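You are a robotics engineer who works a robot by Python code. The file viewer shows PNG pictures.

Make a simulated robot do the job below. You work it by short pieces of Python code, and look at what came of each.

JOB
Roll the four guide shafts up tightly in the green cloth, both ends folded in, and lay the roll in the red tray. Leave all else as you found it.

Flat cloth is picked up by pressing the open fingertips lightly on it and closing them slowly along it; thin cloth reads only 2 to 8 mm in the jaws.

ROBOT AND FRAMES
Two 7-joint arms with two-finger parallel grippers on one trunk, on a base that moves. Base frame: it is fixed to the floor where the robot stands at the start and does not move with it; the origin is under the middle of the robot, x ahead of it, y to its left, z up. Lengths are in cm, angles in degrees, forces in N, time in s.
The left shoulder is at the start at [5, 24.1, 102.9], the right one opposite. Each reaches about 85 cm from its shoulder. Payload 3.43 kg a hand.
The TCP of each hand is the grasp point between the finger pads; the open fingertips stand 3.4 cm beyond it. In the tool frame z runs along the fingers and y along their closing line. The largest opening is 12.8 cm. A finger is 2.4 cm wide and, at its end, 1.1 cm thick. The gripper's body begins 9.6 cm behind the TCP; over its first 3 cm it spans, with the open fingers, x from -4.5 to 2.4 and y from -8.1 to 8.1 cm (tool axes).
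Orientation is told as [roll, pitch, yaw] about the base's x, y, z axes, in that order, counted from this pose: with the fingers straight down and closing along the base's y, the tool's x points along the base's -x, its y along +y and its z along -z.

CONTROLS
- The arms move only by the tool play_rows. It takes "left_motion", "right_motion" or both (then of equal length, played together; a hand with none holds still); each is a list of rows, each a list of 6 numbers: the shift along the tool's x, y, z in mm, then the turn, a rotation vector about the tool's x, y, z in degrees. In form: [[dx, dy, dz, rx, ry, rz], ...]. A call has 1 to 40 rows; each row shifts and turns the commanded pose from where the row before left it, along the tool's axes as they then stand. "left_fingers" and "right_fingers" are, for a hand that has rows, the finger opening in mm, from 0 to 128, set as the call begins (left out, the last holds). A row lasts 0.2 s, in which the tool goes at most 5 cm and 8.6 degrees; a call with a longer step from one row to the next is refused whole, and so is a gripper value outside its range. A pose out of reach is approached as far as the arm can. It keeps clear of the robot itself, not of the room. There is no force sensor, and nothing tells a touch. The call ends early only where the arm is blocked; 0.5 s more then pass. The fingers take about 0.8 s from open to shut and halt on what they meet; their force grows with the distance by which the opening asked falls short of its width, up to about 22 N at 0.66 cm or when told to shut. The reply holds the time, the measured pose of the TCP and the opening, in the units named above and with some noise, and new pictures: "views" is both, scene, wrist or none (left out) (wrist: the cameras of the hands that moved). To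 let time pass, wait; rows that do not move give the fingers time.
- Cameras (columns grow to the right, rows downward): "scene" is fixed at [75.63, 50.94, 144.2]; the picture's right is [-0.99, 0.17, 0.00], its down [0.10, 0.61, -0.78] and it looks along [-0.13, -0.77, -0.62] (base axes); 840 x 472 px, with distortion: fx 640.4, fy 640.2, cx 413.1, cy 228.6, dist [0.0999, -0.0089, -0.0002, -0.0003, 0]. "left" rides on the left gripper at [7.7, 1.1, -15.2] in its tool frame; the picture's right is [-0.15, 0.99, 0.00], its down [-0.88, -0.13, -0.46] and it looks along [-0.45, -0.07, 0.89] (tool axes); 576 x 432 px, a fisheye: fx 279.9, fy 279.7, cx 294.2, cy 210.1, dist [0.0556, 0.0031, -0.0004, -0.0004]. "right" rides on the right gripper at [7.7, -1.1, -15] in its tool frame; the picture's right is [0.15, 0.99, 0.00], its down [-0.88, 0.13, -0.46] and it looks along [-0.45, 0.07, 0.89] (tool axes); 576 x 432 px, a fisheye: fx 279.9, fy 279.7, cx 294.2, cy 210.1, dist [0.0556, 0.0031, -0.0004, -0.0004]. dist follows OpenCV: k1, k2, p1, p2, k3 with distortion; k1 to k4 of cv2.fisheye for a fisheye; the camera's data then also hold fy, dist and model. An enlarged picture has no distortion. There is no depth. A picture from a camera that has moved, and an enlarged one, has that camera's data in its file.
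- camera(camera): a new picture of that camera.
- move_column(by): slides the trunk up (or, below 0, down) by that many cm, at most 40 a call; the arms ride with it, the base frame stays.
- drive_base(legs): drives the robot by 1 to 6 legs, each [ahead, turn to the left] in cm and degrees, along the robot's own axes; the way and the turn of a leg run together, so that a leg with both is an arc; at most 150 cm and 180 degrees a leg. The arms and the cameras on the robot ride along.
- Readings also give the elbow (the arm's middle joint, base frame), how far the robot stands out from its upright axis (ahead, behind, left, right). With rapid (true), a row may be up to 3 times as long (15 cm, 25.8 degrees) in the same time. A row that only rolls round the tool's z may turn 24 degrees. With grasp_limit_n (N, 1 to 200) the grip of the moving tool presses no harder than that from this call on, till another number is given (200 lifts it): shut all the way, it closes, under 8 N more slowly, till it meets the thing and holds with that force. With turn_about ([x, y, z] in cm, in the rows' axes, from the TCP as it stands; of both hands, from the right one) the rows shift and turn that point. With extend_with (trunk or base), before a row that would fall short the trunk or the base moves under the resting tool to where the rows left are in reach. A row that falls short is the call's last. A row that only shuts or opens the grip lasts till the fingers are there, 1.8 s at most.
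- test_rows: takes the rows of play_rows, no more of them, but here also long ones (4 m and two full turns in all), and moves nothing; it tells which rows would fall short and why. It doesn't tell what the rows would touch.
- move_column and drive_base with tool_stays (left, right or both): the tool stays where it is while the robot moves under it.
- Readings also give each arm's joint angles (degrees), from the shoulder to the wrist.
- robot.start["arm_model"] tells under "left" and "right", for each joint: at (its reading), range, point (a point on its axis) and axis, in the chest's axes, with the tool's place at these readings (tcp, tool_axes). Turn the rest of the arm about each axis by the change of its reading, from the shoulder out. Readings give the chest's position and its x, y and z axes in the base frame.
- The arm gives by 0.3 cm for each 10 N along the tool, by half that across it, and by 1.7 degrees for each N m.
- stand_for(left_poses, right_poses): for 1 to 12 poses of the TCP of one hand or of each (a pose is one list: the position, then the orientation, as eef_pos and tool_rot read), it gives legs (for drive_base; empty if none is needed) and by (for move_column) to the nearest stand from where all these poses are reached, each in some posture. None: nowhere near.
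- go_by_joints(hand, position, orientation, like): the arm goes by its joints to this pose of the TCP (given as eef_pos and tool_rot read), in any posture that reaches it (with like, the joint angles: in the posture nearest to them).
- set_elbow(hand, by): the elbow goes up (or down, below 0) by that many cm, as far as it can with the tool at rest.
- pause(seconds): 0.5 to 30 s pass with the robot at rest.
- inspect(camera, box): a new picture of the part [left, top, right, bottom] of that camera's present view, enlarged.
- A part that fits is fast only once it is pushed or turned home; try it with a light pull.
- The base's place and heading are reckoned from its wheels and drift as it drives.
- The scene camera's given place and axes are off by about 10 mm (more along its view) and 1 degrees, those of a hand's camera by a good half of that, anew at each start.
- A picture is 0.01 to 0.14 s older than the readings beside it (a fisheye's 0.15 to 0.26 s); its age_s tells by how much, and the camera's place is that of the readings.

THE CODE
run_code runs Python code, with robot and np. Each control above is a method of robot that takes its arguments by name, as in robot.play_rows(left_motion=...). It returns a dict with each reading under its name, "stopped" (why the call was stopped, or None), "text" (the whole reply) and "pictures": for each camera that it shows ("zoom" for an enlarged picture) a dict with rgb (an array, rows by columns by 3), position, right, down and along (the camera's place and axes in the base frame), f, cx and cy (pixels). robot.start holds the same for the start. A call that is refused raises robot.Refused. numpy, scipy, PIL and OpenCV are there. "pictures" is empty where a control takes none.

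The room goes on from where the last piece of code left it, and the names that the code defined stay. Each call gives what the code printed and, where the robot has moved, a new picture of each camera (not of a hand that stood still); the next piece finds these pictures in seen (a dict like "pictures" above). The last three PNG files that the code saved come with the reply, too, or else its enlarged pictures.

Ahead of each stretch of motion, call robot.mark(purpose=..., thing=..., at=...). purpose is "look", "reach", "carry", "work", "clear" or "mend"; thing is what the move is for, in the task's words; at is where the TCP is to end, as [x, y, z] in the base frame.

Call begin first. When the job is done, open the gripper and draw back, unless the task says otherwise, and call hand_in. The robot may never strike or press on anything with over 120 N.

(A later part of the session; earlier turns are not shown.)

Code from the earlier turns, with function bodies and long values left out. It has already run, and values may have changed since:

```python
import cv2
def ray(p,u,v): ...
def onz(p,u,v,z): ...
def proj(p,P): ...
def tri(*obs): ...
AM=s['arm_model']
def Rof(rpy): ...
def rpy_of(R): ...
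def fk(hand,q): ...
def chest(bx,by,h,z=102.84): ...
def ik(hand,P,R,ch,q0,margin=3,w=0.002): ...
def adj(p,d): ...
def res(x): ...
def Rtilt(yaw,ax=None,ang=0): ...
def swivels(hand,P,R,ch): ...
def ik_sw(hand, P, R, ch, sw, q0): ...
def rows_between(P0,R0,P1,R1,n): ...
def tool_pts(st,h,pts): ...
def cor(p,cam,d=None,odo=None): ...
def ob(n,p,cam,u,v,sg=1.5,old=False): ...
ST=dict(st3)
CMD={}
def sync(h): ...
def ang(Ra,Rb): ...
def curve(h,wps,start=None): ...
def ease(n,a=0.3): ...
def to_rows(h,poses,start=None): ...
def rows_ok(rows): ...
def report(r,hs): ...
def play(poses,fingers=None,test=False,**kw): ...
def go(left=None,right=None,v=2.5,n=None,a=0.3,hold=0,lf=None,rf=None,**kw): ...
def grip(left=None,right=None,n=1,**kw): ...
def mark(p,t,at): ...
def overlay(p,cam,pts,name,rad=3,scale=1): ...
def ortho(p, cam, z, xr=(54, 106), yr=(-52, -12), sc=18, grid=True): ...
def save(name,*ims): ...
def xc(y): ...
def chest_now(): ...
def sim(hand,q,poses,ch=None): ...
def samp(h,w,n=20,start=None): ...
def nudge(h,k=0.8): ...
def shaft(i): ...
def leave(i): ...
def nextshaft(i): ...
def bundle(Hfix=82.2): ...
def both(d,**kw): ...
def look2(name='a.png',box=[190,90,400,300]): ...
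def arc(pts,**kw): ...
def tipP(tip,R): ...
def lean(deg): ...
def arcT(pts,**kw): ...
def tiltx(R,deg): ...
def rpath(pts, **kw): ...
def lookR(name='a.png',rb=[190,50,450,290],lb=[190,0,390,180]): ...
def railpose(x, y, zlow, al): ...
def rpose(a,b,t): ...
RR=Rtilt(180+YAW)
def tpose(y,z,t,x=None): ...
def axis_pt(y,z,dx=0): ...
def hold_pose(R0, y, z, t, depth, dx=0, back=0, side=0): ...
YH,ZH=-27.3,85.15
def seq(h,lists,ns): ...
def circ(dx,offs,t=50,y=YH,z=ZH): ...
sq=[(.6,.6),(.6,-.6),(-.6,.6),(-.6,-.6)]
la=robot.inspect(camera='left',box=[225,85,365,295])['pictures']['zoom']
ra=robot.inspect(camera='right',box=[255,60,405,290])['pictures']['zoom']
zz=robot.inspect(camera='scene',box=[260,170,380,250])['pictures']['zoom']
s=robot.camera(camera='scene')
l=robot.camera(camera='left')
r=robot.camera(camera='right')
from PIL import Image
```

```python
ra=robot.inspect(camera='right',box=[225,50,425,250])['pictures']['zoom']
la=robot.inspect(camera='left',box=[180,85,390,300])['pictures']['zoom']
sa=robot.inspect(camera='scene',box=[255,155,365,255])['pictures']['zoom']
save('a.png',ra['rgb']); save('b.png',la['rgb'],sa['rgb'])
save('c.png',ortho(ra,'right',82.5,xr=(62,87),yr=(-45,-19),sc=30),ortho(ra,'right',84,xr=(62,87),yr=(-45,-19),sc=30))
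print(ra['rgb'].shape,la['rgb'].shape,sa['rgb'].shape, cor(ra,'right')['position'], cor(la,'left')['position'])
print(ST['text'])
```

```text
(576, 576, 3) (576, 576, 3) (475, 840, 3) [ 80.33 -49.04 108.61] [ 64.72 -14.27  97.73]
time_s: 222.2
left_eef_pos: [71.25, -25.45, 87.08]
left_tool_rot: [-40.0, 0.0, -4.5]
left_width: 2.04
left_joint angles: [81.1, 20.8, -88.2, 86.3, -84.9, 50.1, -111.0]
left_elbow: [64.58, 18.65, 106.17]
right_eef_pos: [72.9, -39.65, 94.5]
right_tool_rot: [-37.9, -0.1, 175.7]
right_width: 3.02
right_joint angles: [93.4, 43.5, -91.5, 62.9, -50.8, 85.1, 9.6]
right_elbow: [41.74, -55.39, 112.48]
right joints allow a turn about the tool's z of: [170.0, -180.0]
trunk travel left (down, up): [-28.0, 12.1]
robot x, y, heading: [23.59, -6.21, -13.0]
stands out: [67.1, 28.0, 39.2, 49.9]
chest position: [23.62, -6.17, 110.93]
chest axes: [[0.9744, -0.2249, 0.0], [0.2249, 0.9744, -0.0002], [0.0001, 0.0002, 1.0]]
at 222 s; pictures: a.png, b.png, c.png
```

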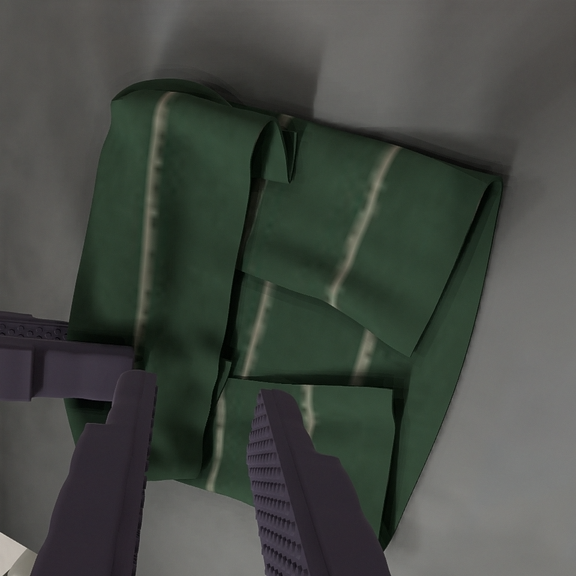

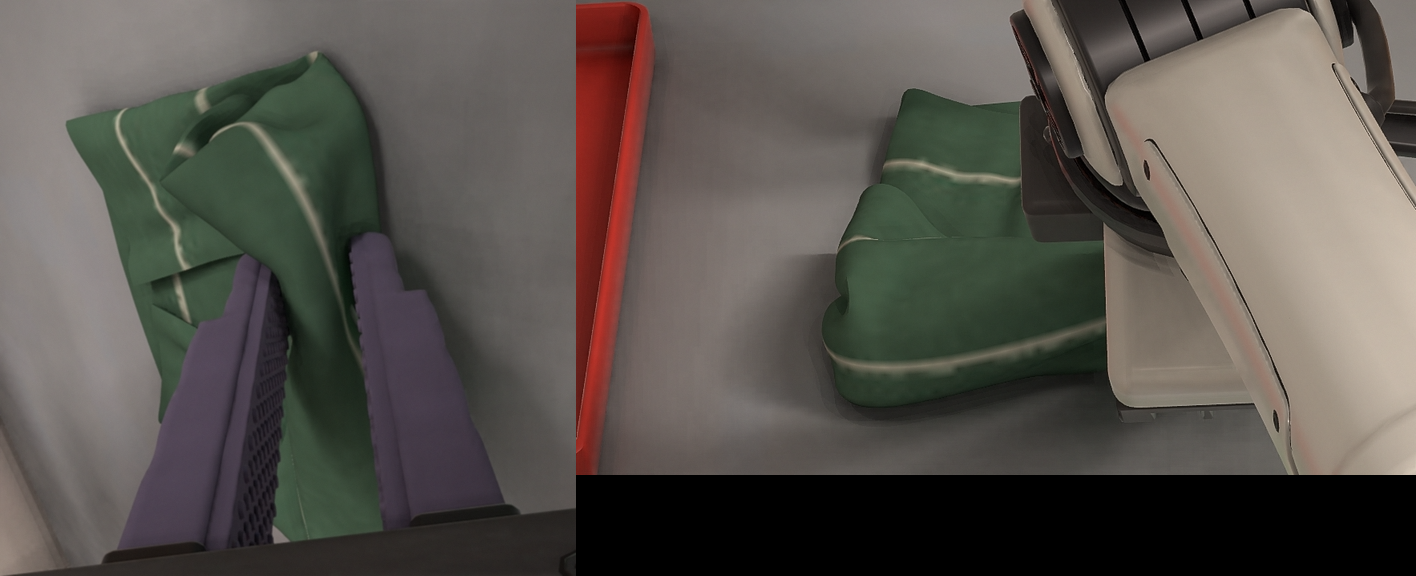

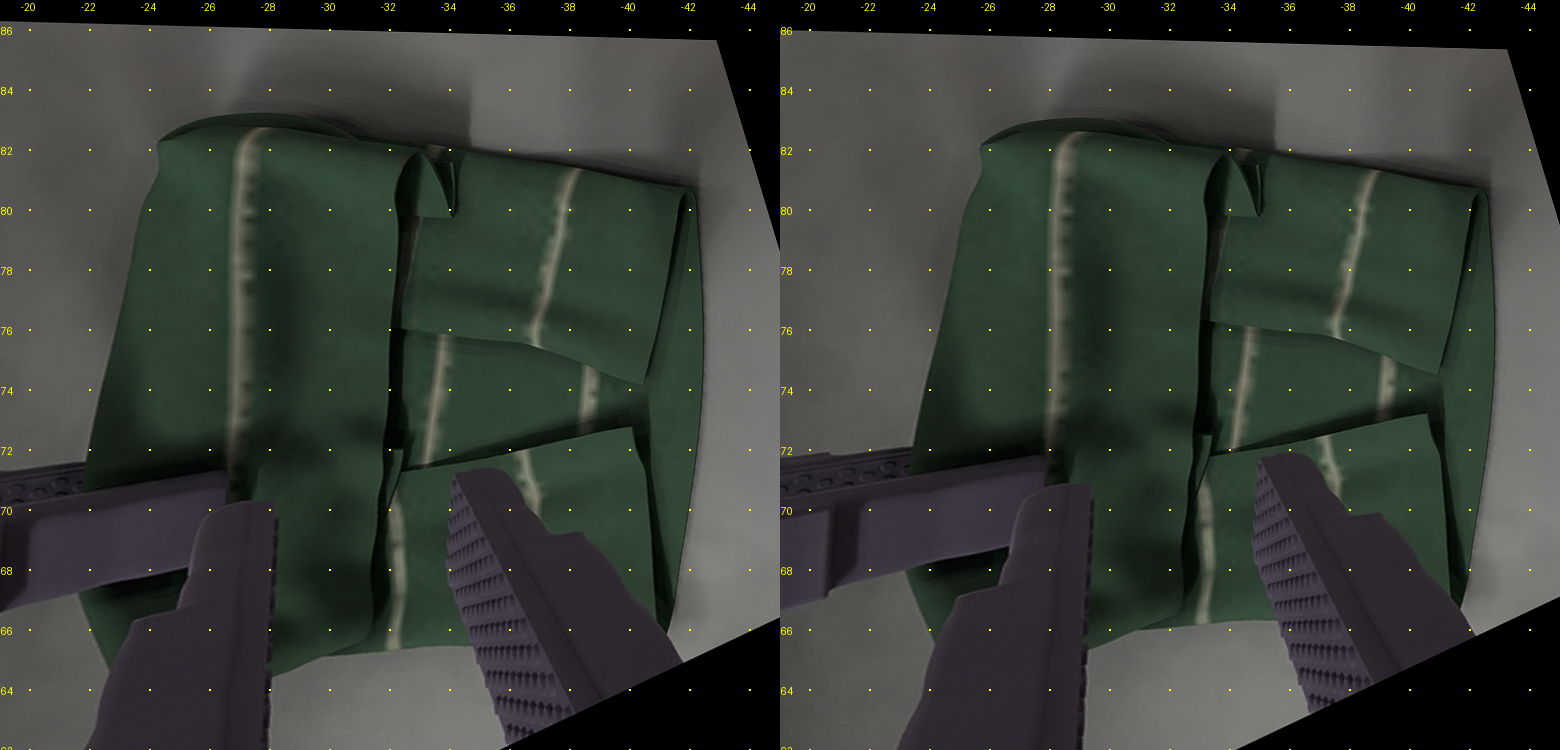

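```python
mark('mend','green cloth: take hold of the start flap',CMD['left'][0])
grip(left=0,grasp_limit_n=10)
la,ra=lookR('a.png',rb=[225,50,425,250],lb=[180,85,390,300])
sa=robot.inspect(camera='scene',box=[255,155,365,255])['pictures']['zoom']
save('b.png',sa['rgb'],ortho(sa,'scene',82.8,xr=(70,87),yr=(-45,-19),sc=28))
```

```text
left pos [71.29, -25.43, 86.91] err [ 0.07  0.14 -0.04] rot [-40.0, 0.0, -4.2] aerr 0.1 w 0.36 elb [64.73, 18.78, 106.19] q [81.0, 21.1, -88.1, 86.6, -85.0, 50.0, -110.8]
  t 223.8 chest [23.61, -6.18, 110.93] stopped None
at 224 s; pictures: scene, left, a.png, b.png
```

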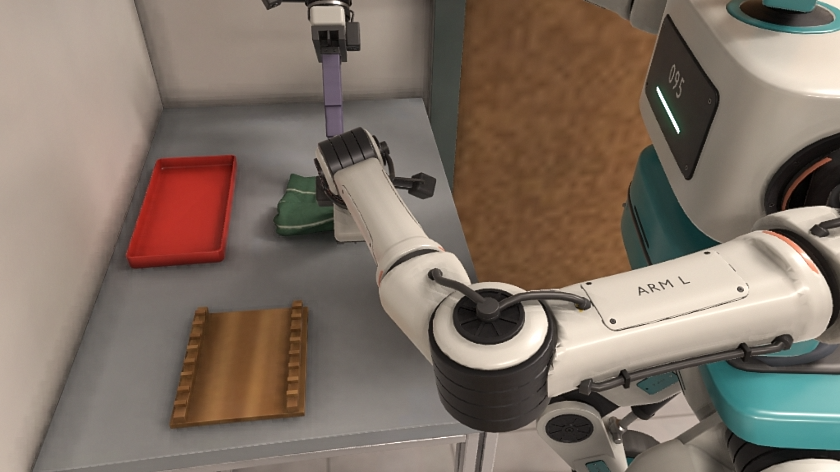

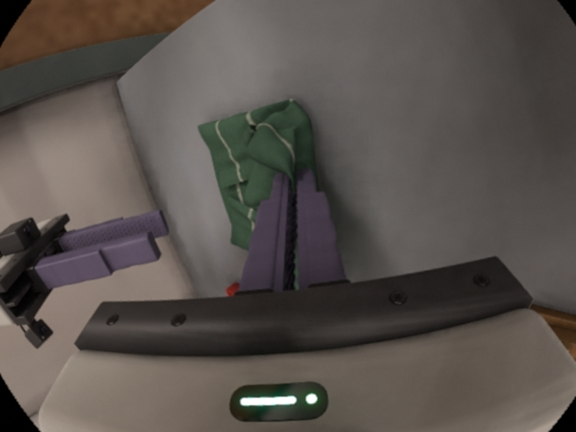

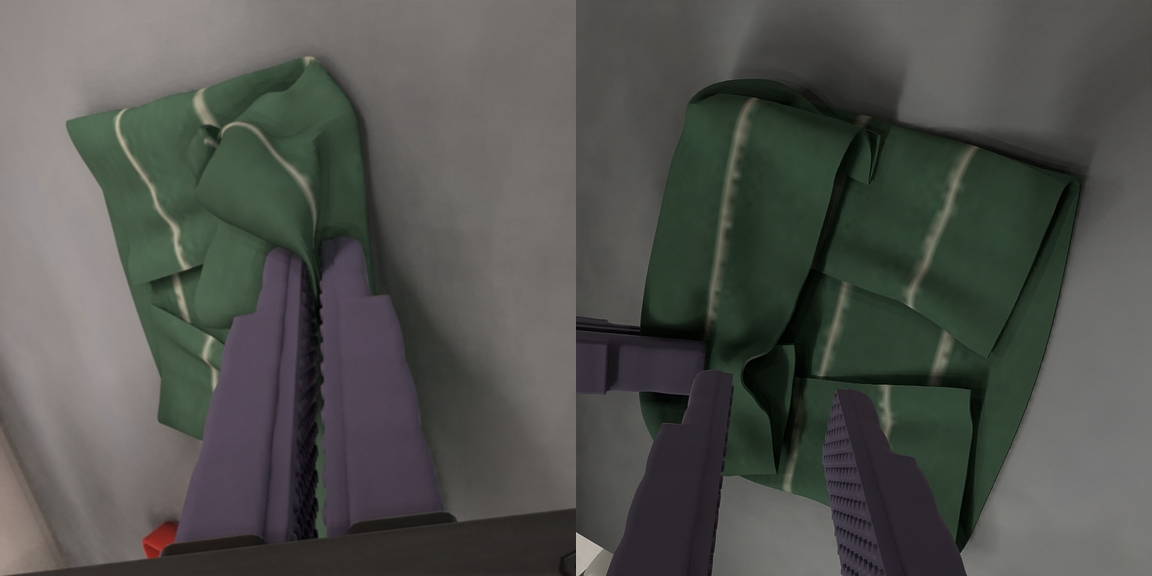

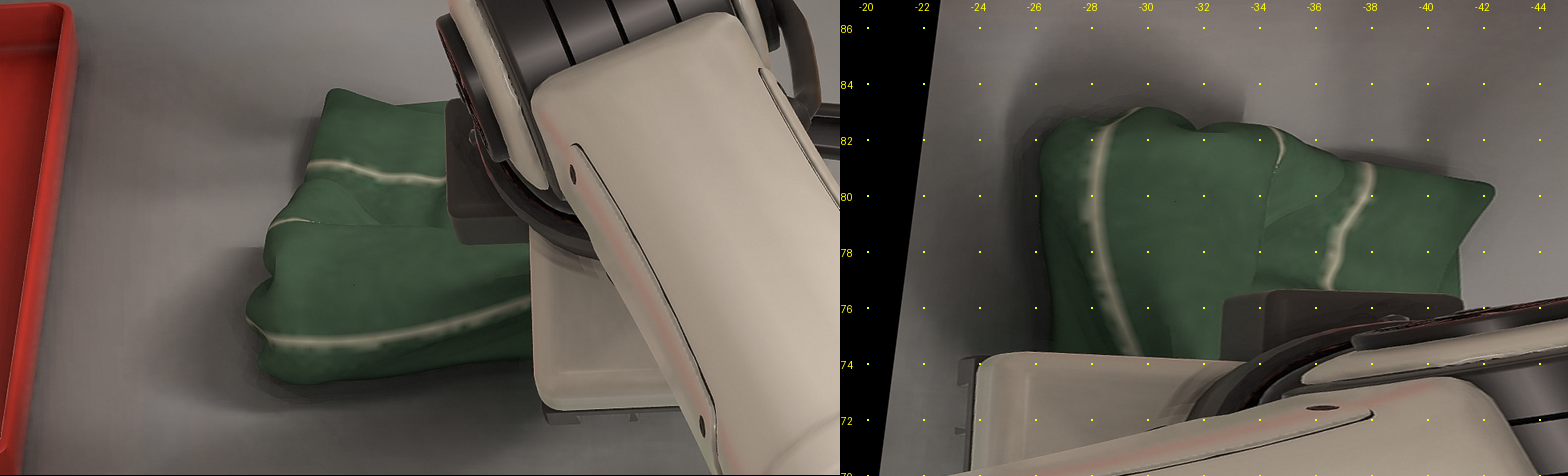

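```python
qR=ST['right_joint angles']; qL=ST['left_joint angles']
for P,t in [((76,-47,99),25),((78,-46,98),25),((80,-45,97),25),((78,-47,98),20),((82,-45,97),30)]:
    pose=(np.array(P,float),tiltx(RR,t))
    q,E=sim('right',qR,samp('right',[pose],10)); print(P,t,E[-1].round(1),E[:,1].min().round(1),q.round(0))
P0,R0=CMD['left']
for al in (65,60,55):
    w=[(P0+[0,1.5,-0.2],R0),(P0+[0,3.5,3.0],R0),railpose(73,-31,90,al),railpose(73.6,-39.8,87,al),railpose(73.6,-39.8,82.2,al)]
    poses=samp('left',w,30)
    q,E=sim('left',qL,poses); print(al,E[-1].round(1),q.round(0))
    t=robot.test_rows(left_motion=to_rows('left',poses)); print(t['text'])
print(AM['left']['range'])
```

```text
(76, -47, 99) 25 [ 46.1 -51.  116.1] -55.3 [101.  31. -96.  37. -59.  99.   0.]
(78, -46, 98) 25 [ 48.5 -48.  115.6] -55.1 [100.  24. -96.  26. -59.  99.  -4.]
(80, -45, 97) 25 [ 50.4 -44.9 114.9] -55.0 [ 98.  18. -96.  16. -59.  99.  -7.]
(78, -47, 98) 20 [ 48.5 -47.9 116.1] -55.1 [101.  24. -98.  27. -62.  99.  -3.]
(82, -45, 97) 30 [ 50.2 -45.6 113.9] -54.9 [ 95.  19. -81.  16. -69.  98.  -7.]
65 [ 59.8  -0.9 111.9] [  93.  -17. -114.   28.  -55.   56.  -31.]
left hand would fall short: row 27, 28 (row 27: the arm would meet the robot's body; short by 1.7 cm and 0.0 degrees; no clear posture reaches the last pose from here; it does with the base 10.0 cm ahead and 0.0 to the left; it does with the tool turned by [-11.0, -9.0, 4.0] degrees about the base axes; with extend_with the robot looks for a place from which the rows are in reach)
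60 [ 59.2  -1.6 108.4] [ 85. -18. -91.  32. -75.  61. -36.]
left hand would fall short: row 30 (row 30: the arm would meet the robot's body; short by 0.9 cm and 0.0 degrees; the last pose is in reach with the trunk moved by -5.0 cm; with extend_with the robot looks for a place from which the rows are in reach)
55 [ 60.9   1.3 107.5] [ 84. -12. -91.  41. -75.  55. -35.]
every row is in reach
[[-66.0, 170.0], [-23.0, 147.0], [-147.0, 147.0], [2.0, 144.0], [-164.0, 164.0], [-115.0, 115.0], [-172.0, 172.0]]
at 224 s; pictures: scene
```

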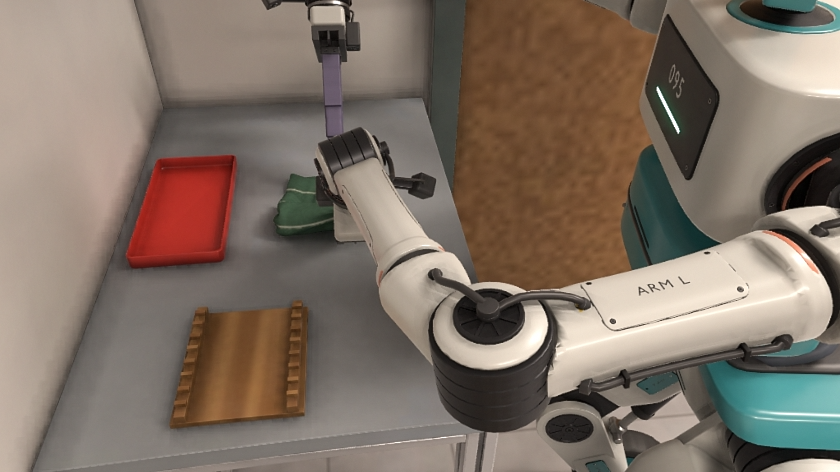

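```python
P0,R0=CMD['left']
mark('mend','green cloth: draw the start flap back over the shafts',P0+[0,1.5,-0.1])
go(left=[P0+[0,1.5,-0.1]],n=3)
P1=CMD['left'][0]
hov=railpose(73.6,-38.8,87.5,55)
mark('reach','green cloth: the free end',hov[0])
wl=[(P1-3.0*R0[:,2],R0),(P1+[0.5,2.0,6.0],R0),railpose(73,-32,91,54),hov]
cl,L=curve('left',wl); cr,_=curve('right',[(np.array([77,-46.5,98.]),tiltx(RR,25))])
n=20
pl=[CMD['left']]*2+[cl(t) for t in ease(n,0.25)]
pr=[cr(t) for t in ease(10)]; pr+= [pr[-1]]*(len(pl)-len(pr))
print(rows_ok(to_rows('left',pl)),rows_ok(to_rows('right',pr)))
play({'left':pl,'right':pr},test=True)
r=play({'left':pl,'right':pr},{'left':2.6,'right':7.0})
la,ra=lookR('a.png',rb=[180,60,420,300],lb=[170,90,420,300])
```

```text
left pos [71.35, -23.92, 86.83] err [ 0.13  0.15 -0.02] rot [-39.9, 0.1, -4.3] aerr 0.1 w 0.36 elb [64.45, 20.43, 106.37] q [80.7, 23.7, -88.0, 88.8, -84.8, 50.1, -111.4]
  t 225.4 chest [23.62, -6.19, 110.93] stopped None
True True
every row is in reach
left pos [73.77, -37.7, 91.14] err [0.1  0.14 0.17] rot [-0.2, 35.3, 85.4] aerr 0.4 w 2.58 elb [62.14, 3.18, 110.83] q [89.4, -8.1, -90.2, 48.0, -73.4, 58.0, -30.5]
right pos [76.96, -46.57, 97.93] err [-0.04 -0.07 -0.07] rot [-25.0, 0.0, 175.5] aerr 0.2 w 7.03 elb [47.08, -50.1, 115.57] q [99.9, 29.1, -95.3, 33.4, -59.6, 98.0, -1.0]
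  t 230.2 chest [23.68, -6.15, 110.94] stopped None
at 230 s; pictures: scene, right, left, a.png
```

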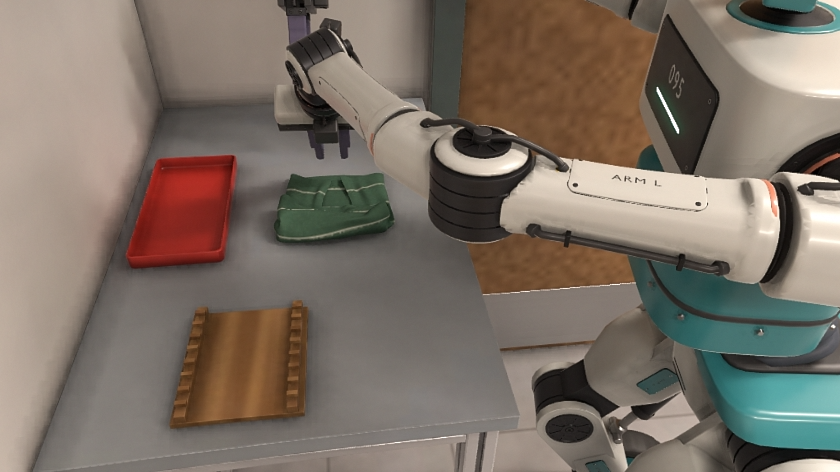

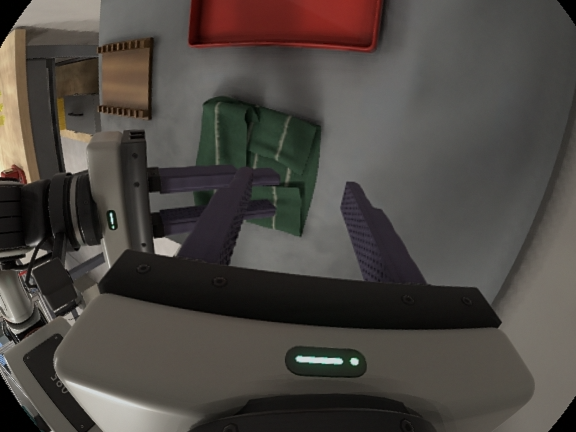

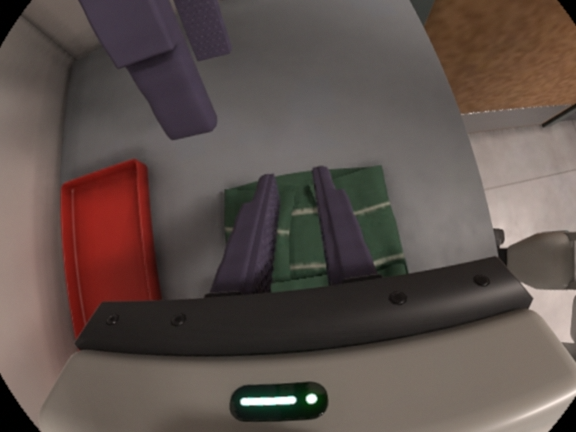

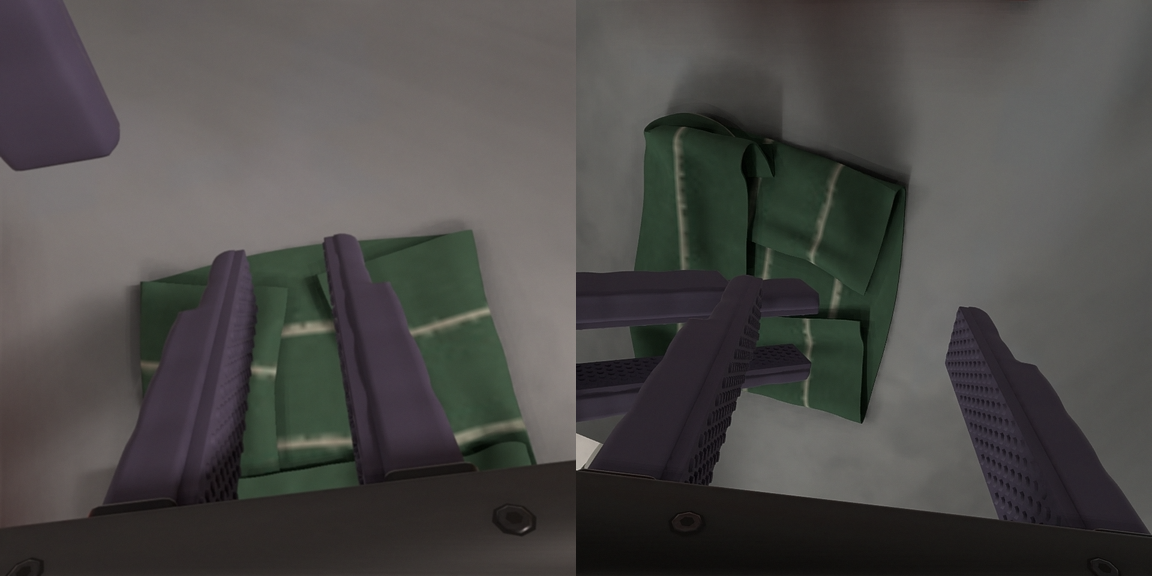

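```python
sa=robot.inspect(camera='scene',box=[262,160,408,255])['pictures']['zoom']
save('a.png',sa['rgb'])
save('b.png',ortho(la,'left',82.35,xr=(62,86),yr=(-45,-23),sc=28),ortho(ra,'right',82.35,xr=(62,86),yr=(-45,-23),sc=28))
L_=cor(la,'left'); R_=cor(ra,'right'); S_=cor(sa,'scene')
print('far flap corner',tri((L_,287,287),(R_,865-576,292)))
print('near flap corner',tri((L_,317,274),(R_,860-576,320)))
print('near tail corner',tri((L_,472,230),(R_,864-576,422)))
print('far tail corner',tri((L_,141,282),(R_,903-576,185)))
```

```text
far flap corner (array([ 74.18, -40.72,  82.76]), [0.1, 0.1])
near flap corner (array([ 72.72, -40.85,  83.5 ]), [0.05, 0.05])
near tail corner (array([ 65.64, -41.49,  82.68]), [0.02, 0.02])
far tail corner (array([ 80.57, -42.37,  83.08]), [0.08, 0.08])
at 230 s; pictures: a.png, b.png
```

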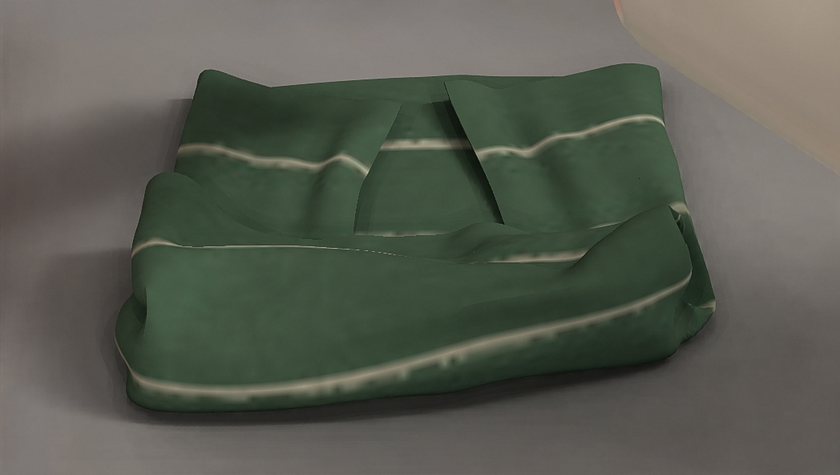

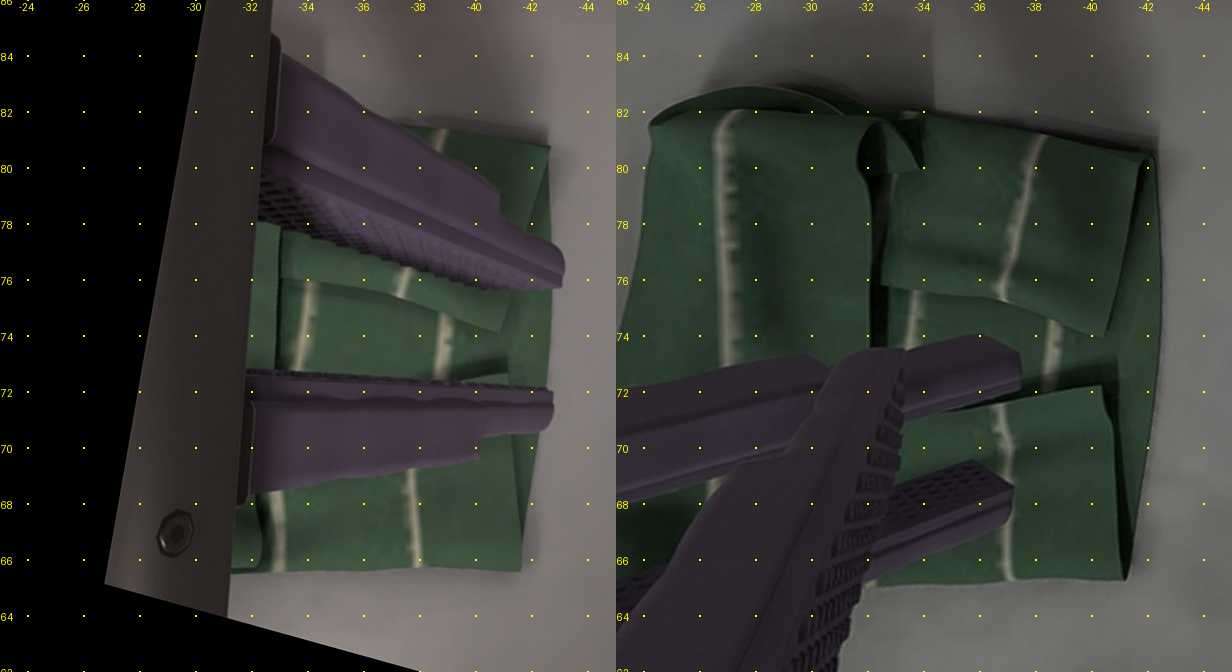

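```python
tg=railpose(73.4,-40.3,81.95,55)
mark('reach','green cloth: the free end',tg[0])
go(left=[railpose(73.4,-40.2,84.3,55),tg],n=8,a=0.45,lf=4.2,grasp_limit_n=200)
la,ra=lookR('a.png',rb=[230,110,350,250],lb=[210,130,390,260])
sa=robot.inspect(camera='scene',box=[272,150,398,230])['pictures']['zoom']
save('b.png',sa['rgb'])
```

```text
left pos [73.67, -39.28, 85.77] err [0.2  0.06 0.35] rot [-0.3, 34.9, 85.2] aerr 0.4 w 4.17 elb [60.55, 0.43, 107.64] q [83.8, -13.4, -91.6, 39.4, -74.4, 55.2, -35.4]
  t 232.0 chest [23.66, -6.14, 110.94] stopped None
at 232 s; pictures: scene, left, a.png, b.png
```

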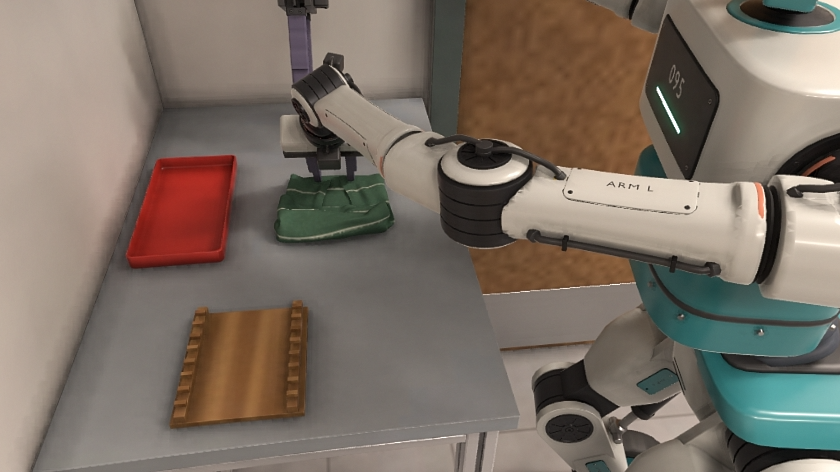

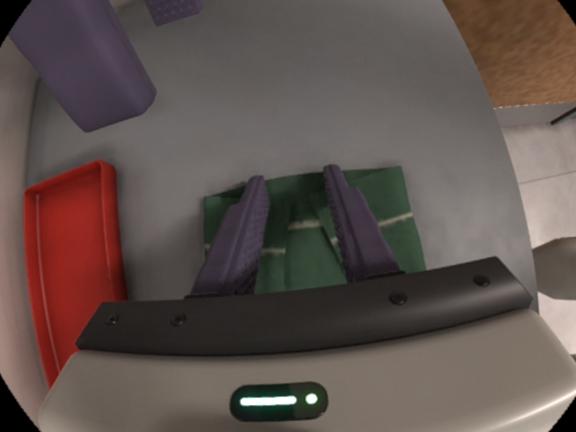

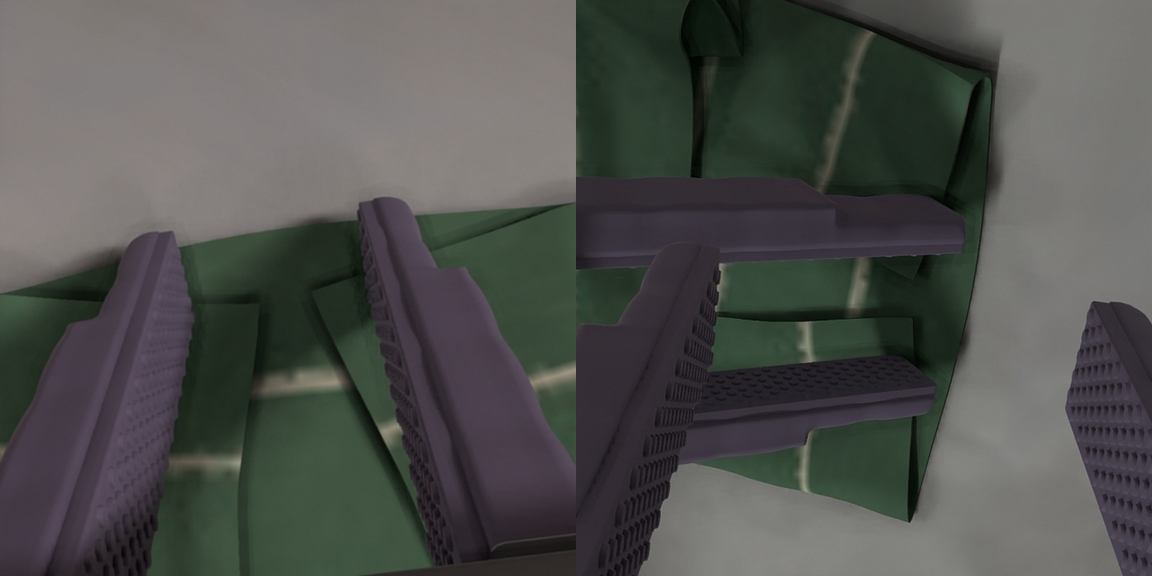

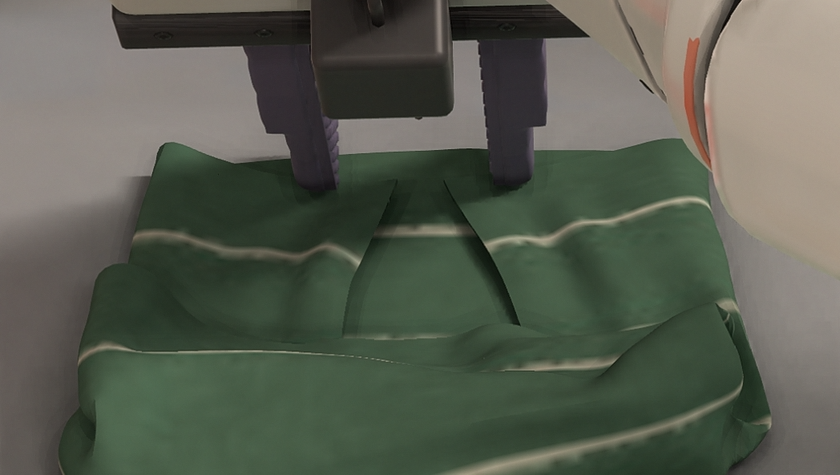

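```python
mark('work','green cloth: pinch the free end',CMD['left'][0]+[0,0,-0.12])
go(left=[CMD['left'][0]+[0,0,-0.12]],n=2)
grip(left=3.4); grip(left=2.6)
la,ra=lookR('a.png',rb=[230,110,350,250],lb=[210,130,390,260])
sa=robot.inspect(camera='scene',box=[272,150,398,230])['pictures']['zoom']
save('b.png',sa['rgb'])
```

```text
left pos [73.67, -39.27, 85.76] err [0.2  0.07 0.46] rot [-0.3, 35.0, 85.3] aerr 0.3 w 4.17 elb [60.55, 0.43, 107.64] q [83.8, -13.3, -91.6, 39.5, -74.4, 55.1, -35.3]
  t 232.5 chest [23.65, -6.13, 110.94] stopped None
left pos [73.66, -39.27, 85.75] err [0.19 0.07 0.45] rot [-0.2, 35.2, 85.3] aerr 0.4 w 3.21 elb [60.95, 0.92, 107.54] q [83.7, -13.1, -91.6, 39.8, -74.4, 54.9, -35.3]
  t 233.3 chest [23.65, -6.13, 110.94] stopped None
left pos [73.68, -39.31, 85.76] err [0.21 0.03 0.46] rot [-0.4, 35.0, 85.4] aerr 0.3 w 2.63 elb [60.69, 0.56, 107.81] q [83.8, -13.3, -91.6, 39.5, -74.5, 55.0, -35.3]
  t 234.6 chest [23.65, -6.13, 110.94] stopped None
at 235 s; pictures: scene, left, a.png, b.png
```

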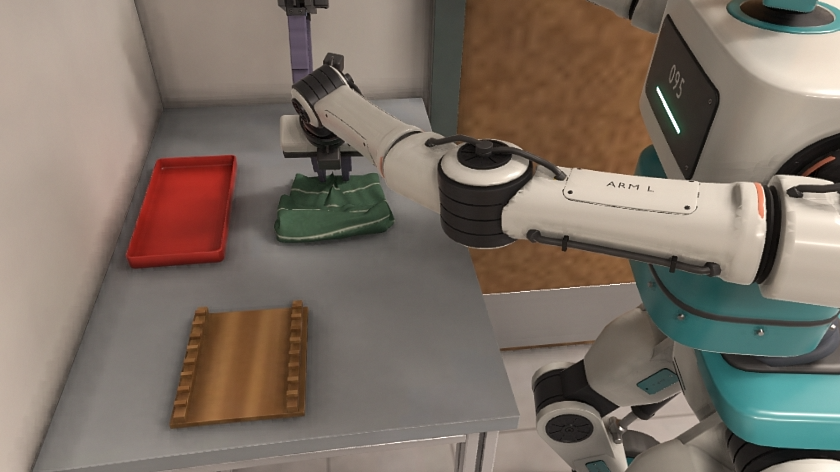

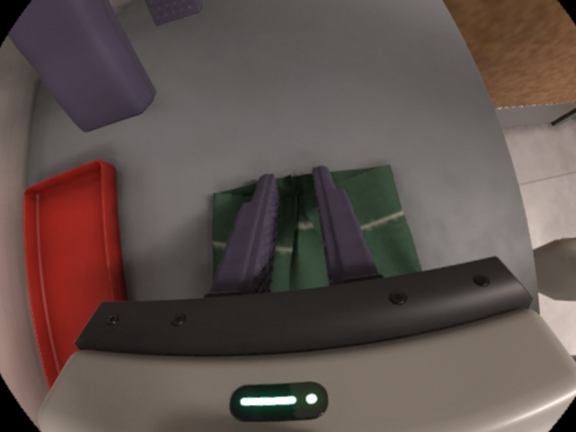

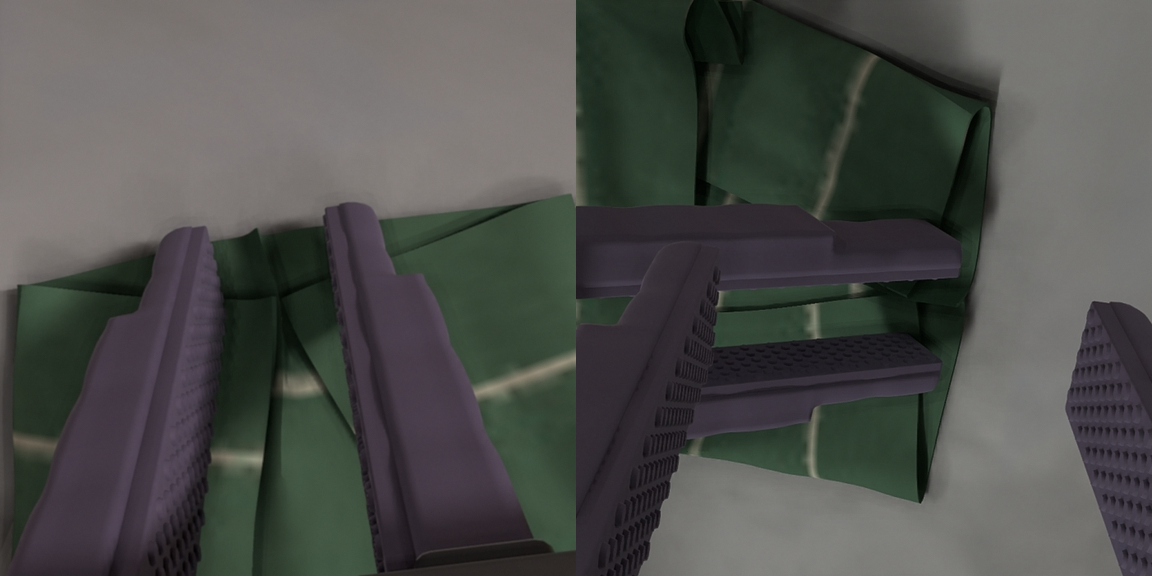

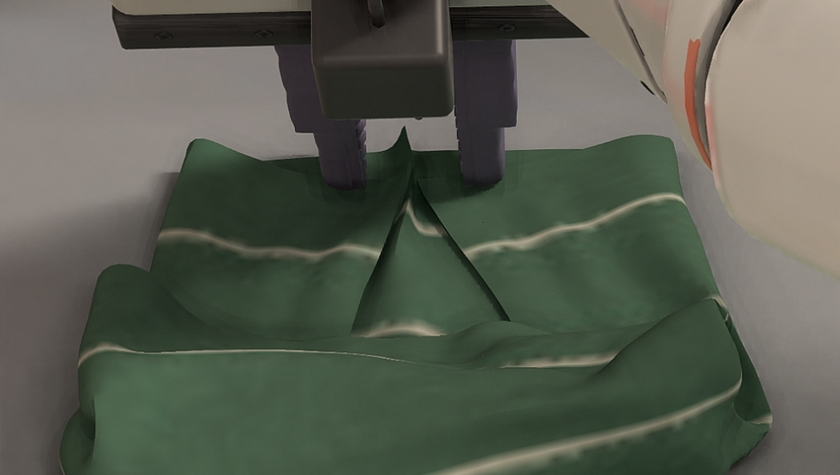

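```python
grip(left=1.7); grip(left=0.9); grip(left=0)
la,ra=lookR('a.png',rb=[230,110,350,250],lb=[210,130,390,260])
sa=robot.inspect(camera='scene',box=[272,150,398,245])['pictures']['zoom']
save('b.png',sa['rgb'])
```

```text
left pos [73.67, -39.29, 85.75] err [0.2  0.05 0.45] rot [-0.2, 35.2, 85.3] aerr 0.4 w 1.67 elb [60.64, 0.95, 107.61] q [83.8, -13.2, -91.6, 39.7, -74.5, 54.9, -35.2]
  t 235.4 chest [23.65, -6.13, 110.94] stopped None
left pos [73.68, -39.28, 85.75] err [0.21 0.06 0.45] rot [-0.4, 35.3, 85.3] aerr 0.5 w 0.8 elb [60.57, 0.89, 107.36] q [83.7, -13.0, -91.6, 40.0, -74.5, 54.7, -35.2]
  t 236.0 chest [23.65, -6.13, 110.94] stopped None
left pos [73.72, -39.25, 85.75] err [0.25 0.09 0.45] rot [-0.4, 35.5, 85.3] aerr 0.6 w 0.31 elb [60.76, 1.07, 107.31] q [83.7, -12.8, -91.6, 40.2, -74.6, 54.6, -35.1]
  t 236.8 chest [23.65, -6.13, 110.94] stopped None
at 237 s; pictures: scene, left, a.png, b.png
```

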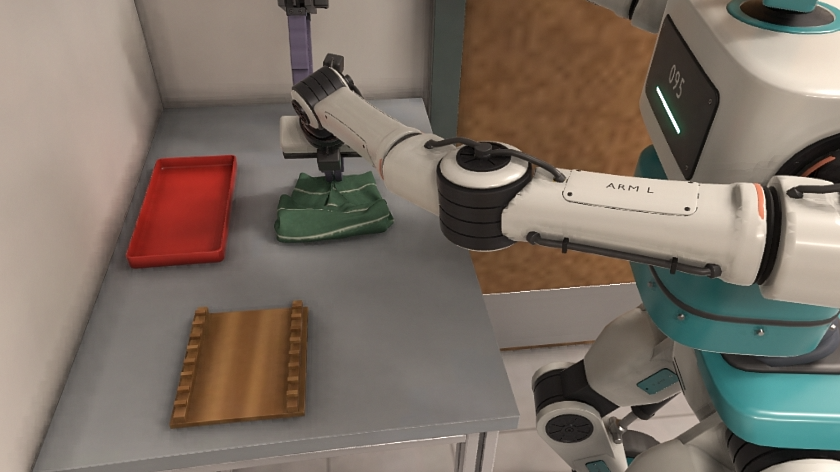

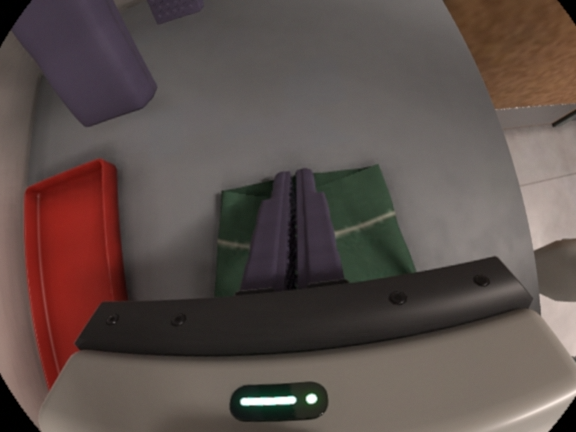

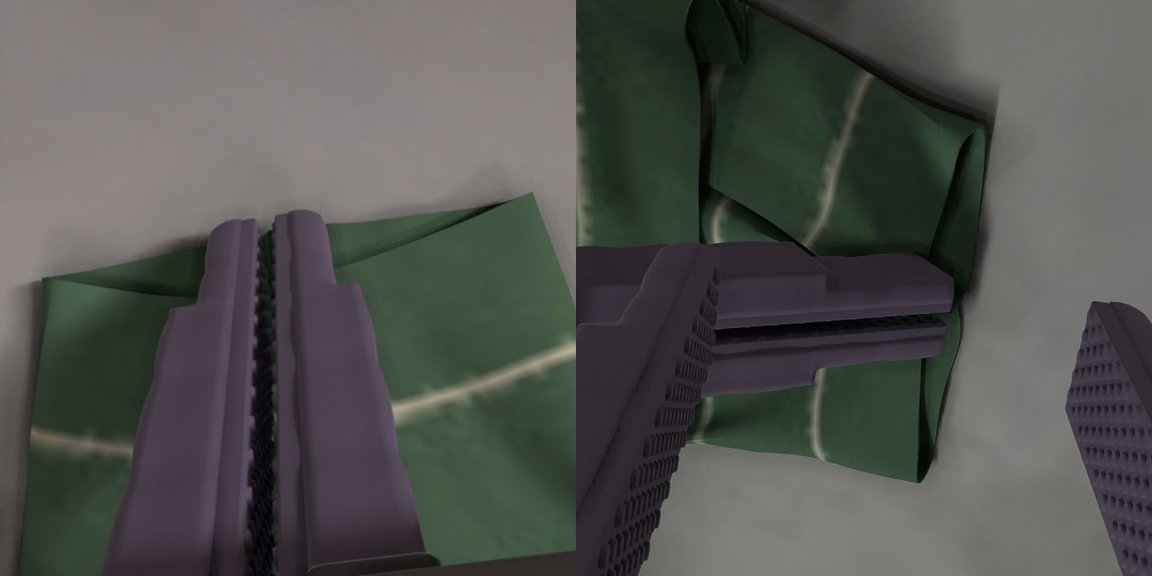

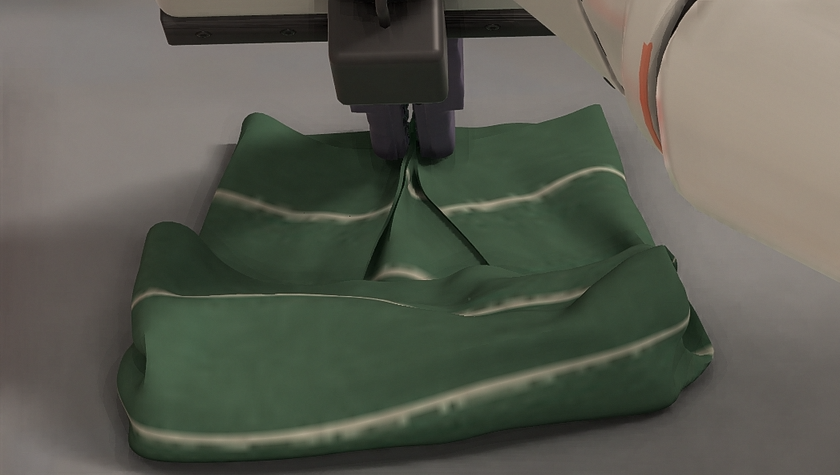

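```python
def cx(y): return 73.9+(y+29)*np.tan(np.radians(4.3))
wp=[railpose(73.3,-39.7,85.0,53),railpose(cx(-37.3),-37.3,88.6,49),railpose(cx(-33),-33,90.8,44),railpose(cx(-28),-28,90.7,39)]
mark('work','green cloth: wrap the free end over the shafts',wp[-1][0])
go(left=wp,v=1.7,a=0.2)
la,ra=lookR('a.png',rb=[180,80,350,250],lb=[170,110,420,300])
sa=robot.inspect(camera='scene',box=[262,130,408,255])['pictures']['zoom']
save('b.png',sa['rgb'])
```

```text
left pos [74.22, -26.04, 93.86] err [0.1  0.08 0.09] rot [-0.3, 51.1, 85.4] aerr 0.2 w 0.3 elb [64.57, 20.02, 108.17] q [84.3, 24.0, -85.6, 83.5, -71.0, 45.3, -32.2]
  t 240.4 chest [23.68, -6.16, 110.93] stopped None
at 240 s; pictures: scene, left, a.png, b.png
```

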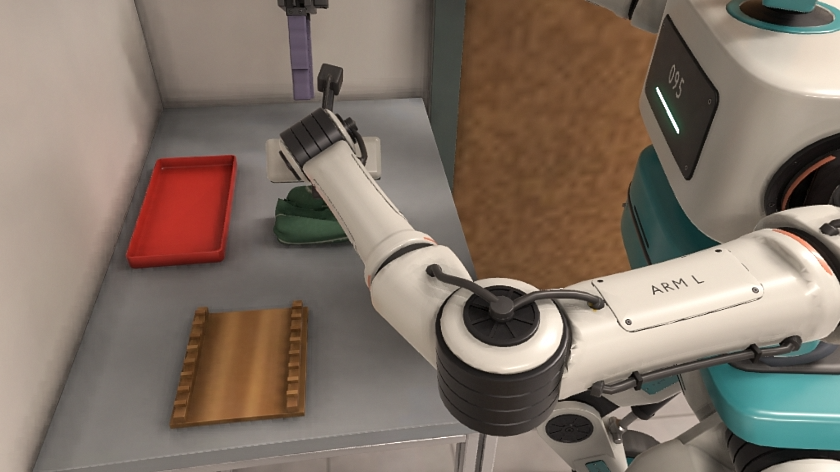

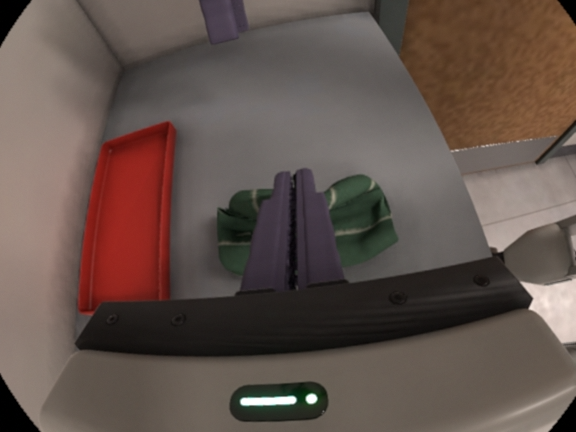

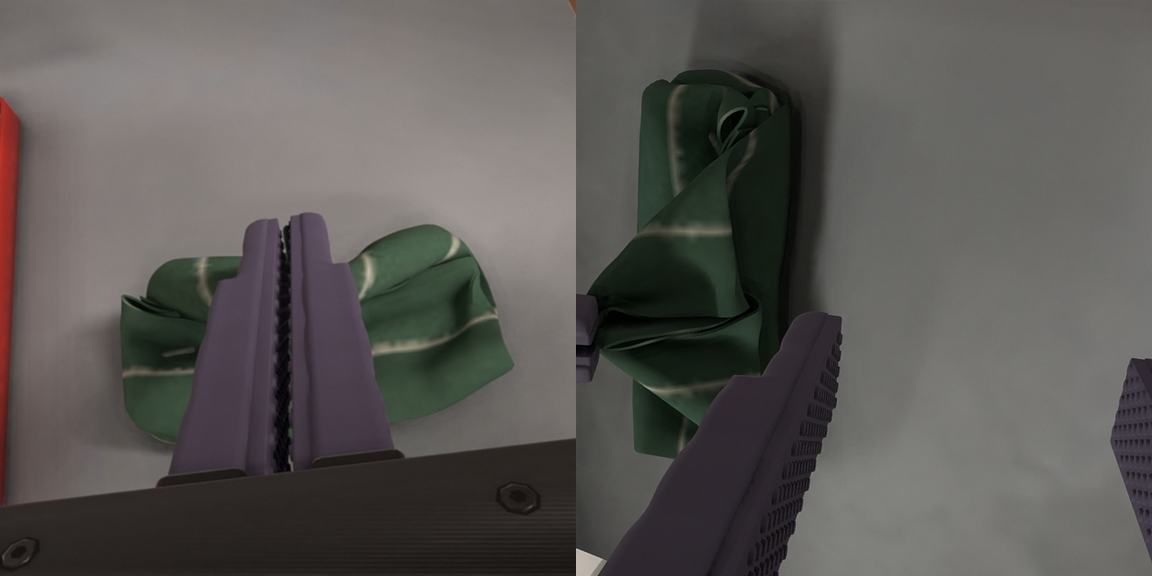

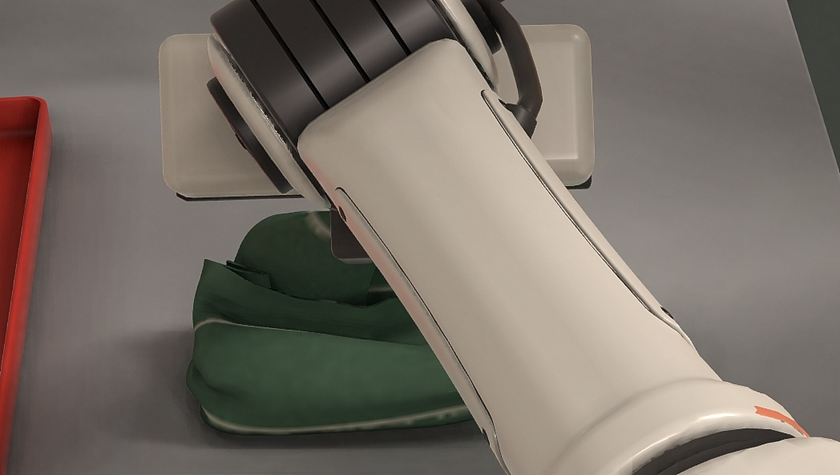

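```python
ra=robot.inspect(camera='right',box=[170,90,290,230])['pictures']['zoom']
la=robot.inspect(camera='left',box=[205,160,410,290])['pictures']['zoom']
def bright(im,g=0.65): return (255*(im/255.)**g).astype('u1')
up=lambda im,k=1.6: cv2.resize(im,None,fx=k,fy=k,interpolation=cv2.INTER_CUBIC)
save('a.png',up(bright(ra['rgb']))); save('b.png',up(bright(la['rgb'])))
print(cor(ra,'right')['position'],cor(la,'left')['position'])
```

```text
[ 84.54 -52.71 113.67] [ 73.45 -19.05 109.32]
at 240 s; pictures: a.png, b.png
```

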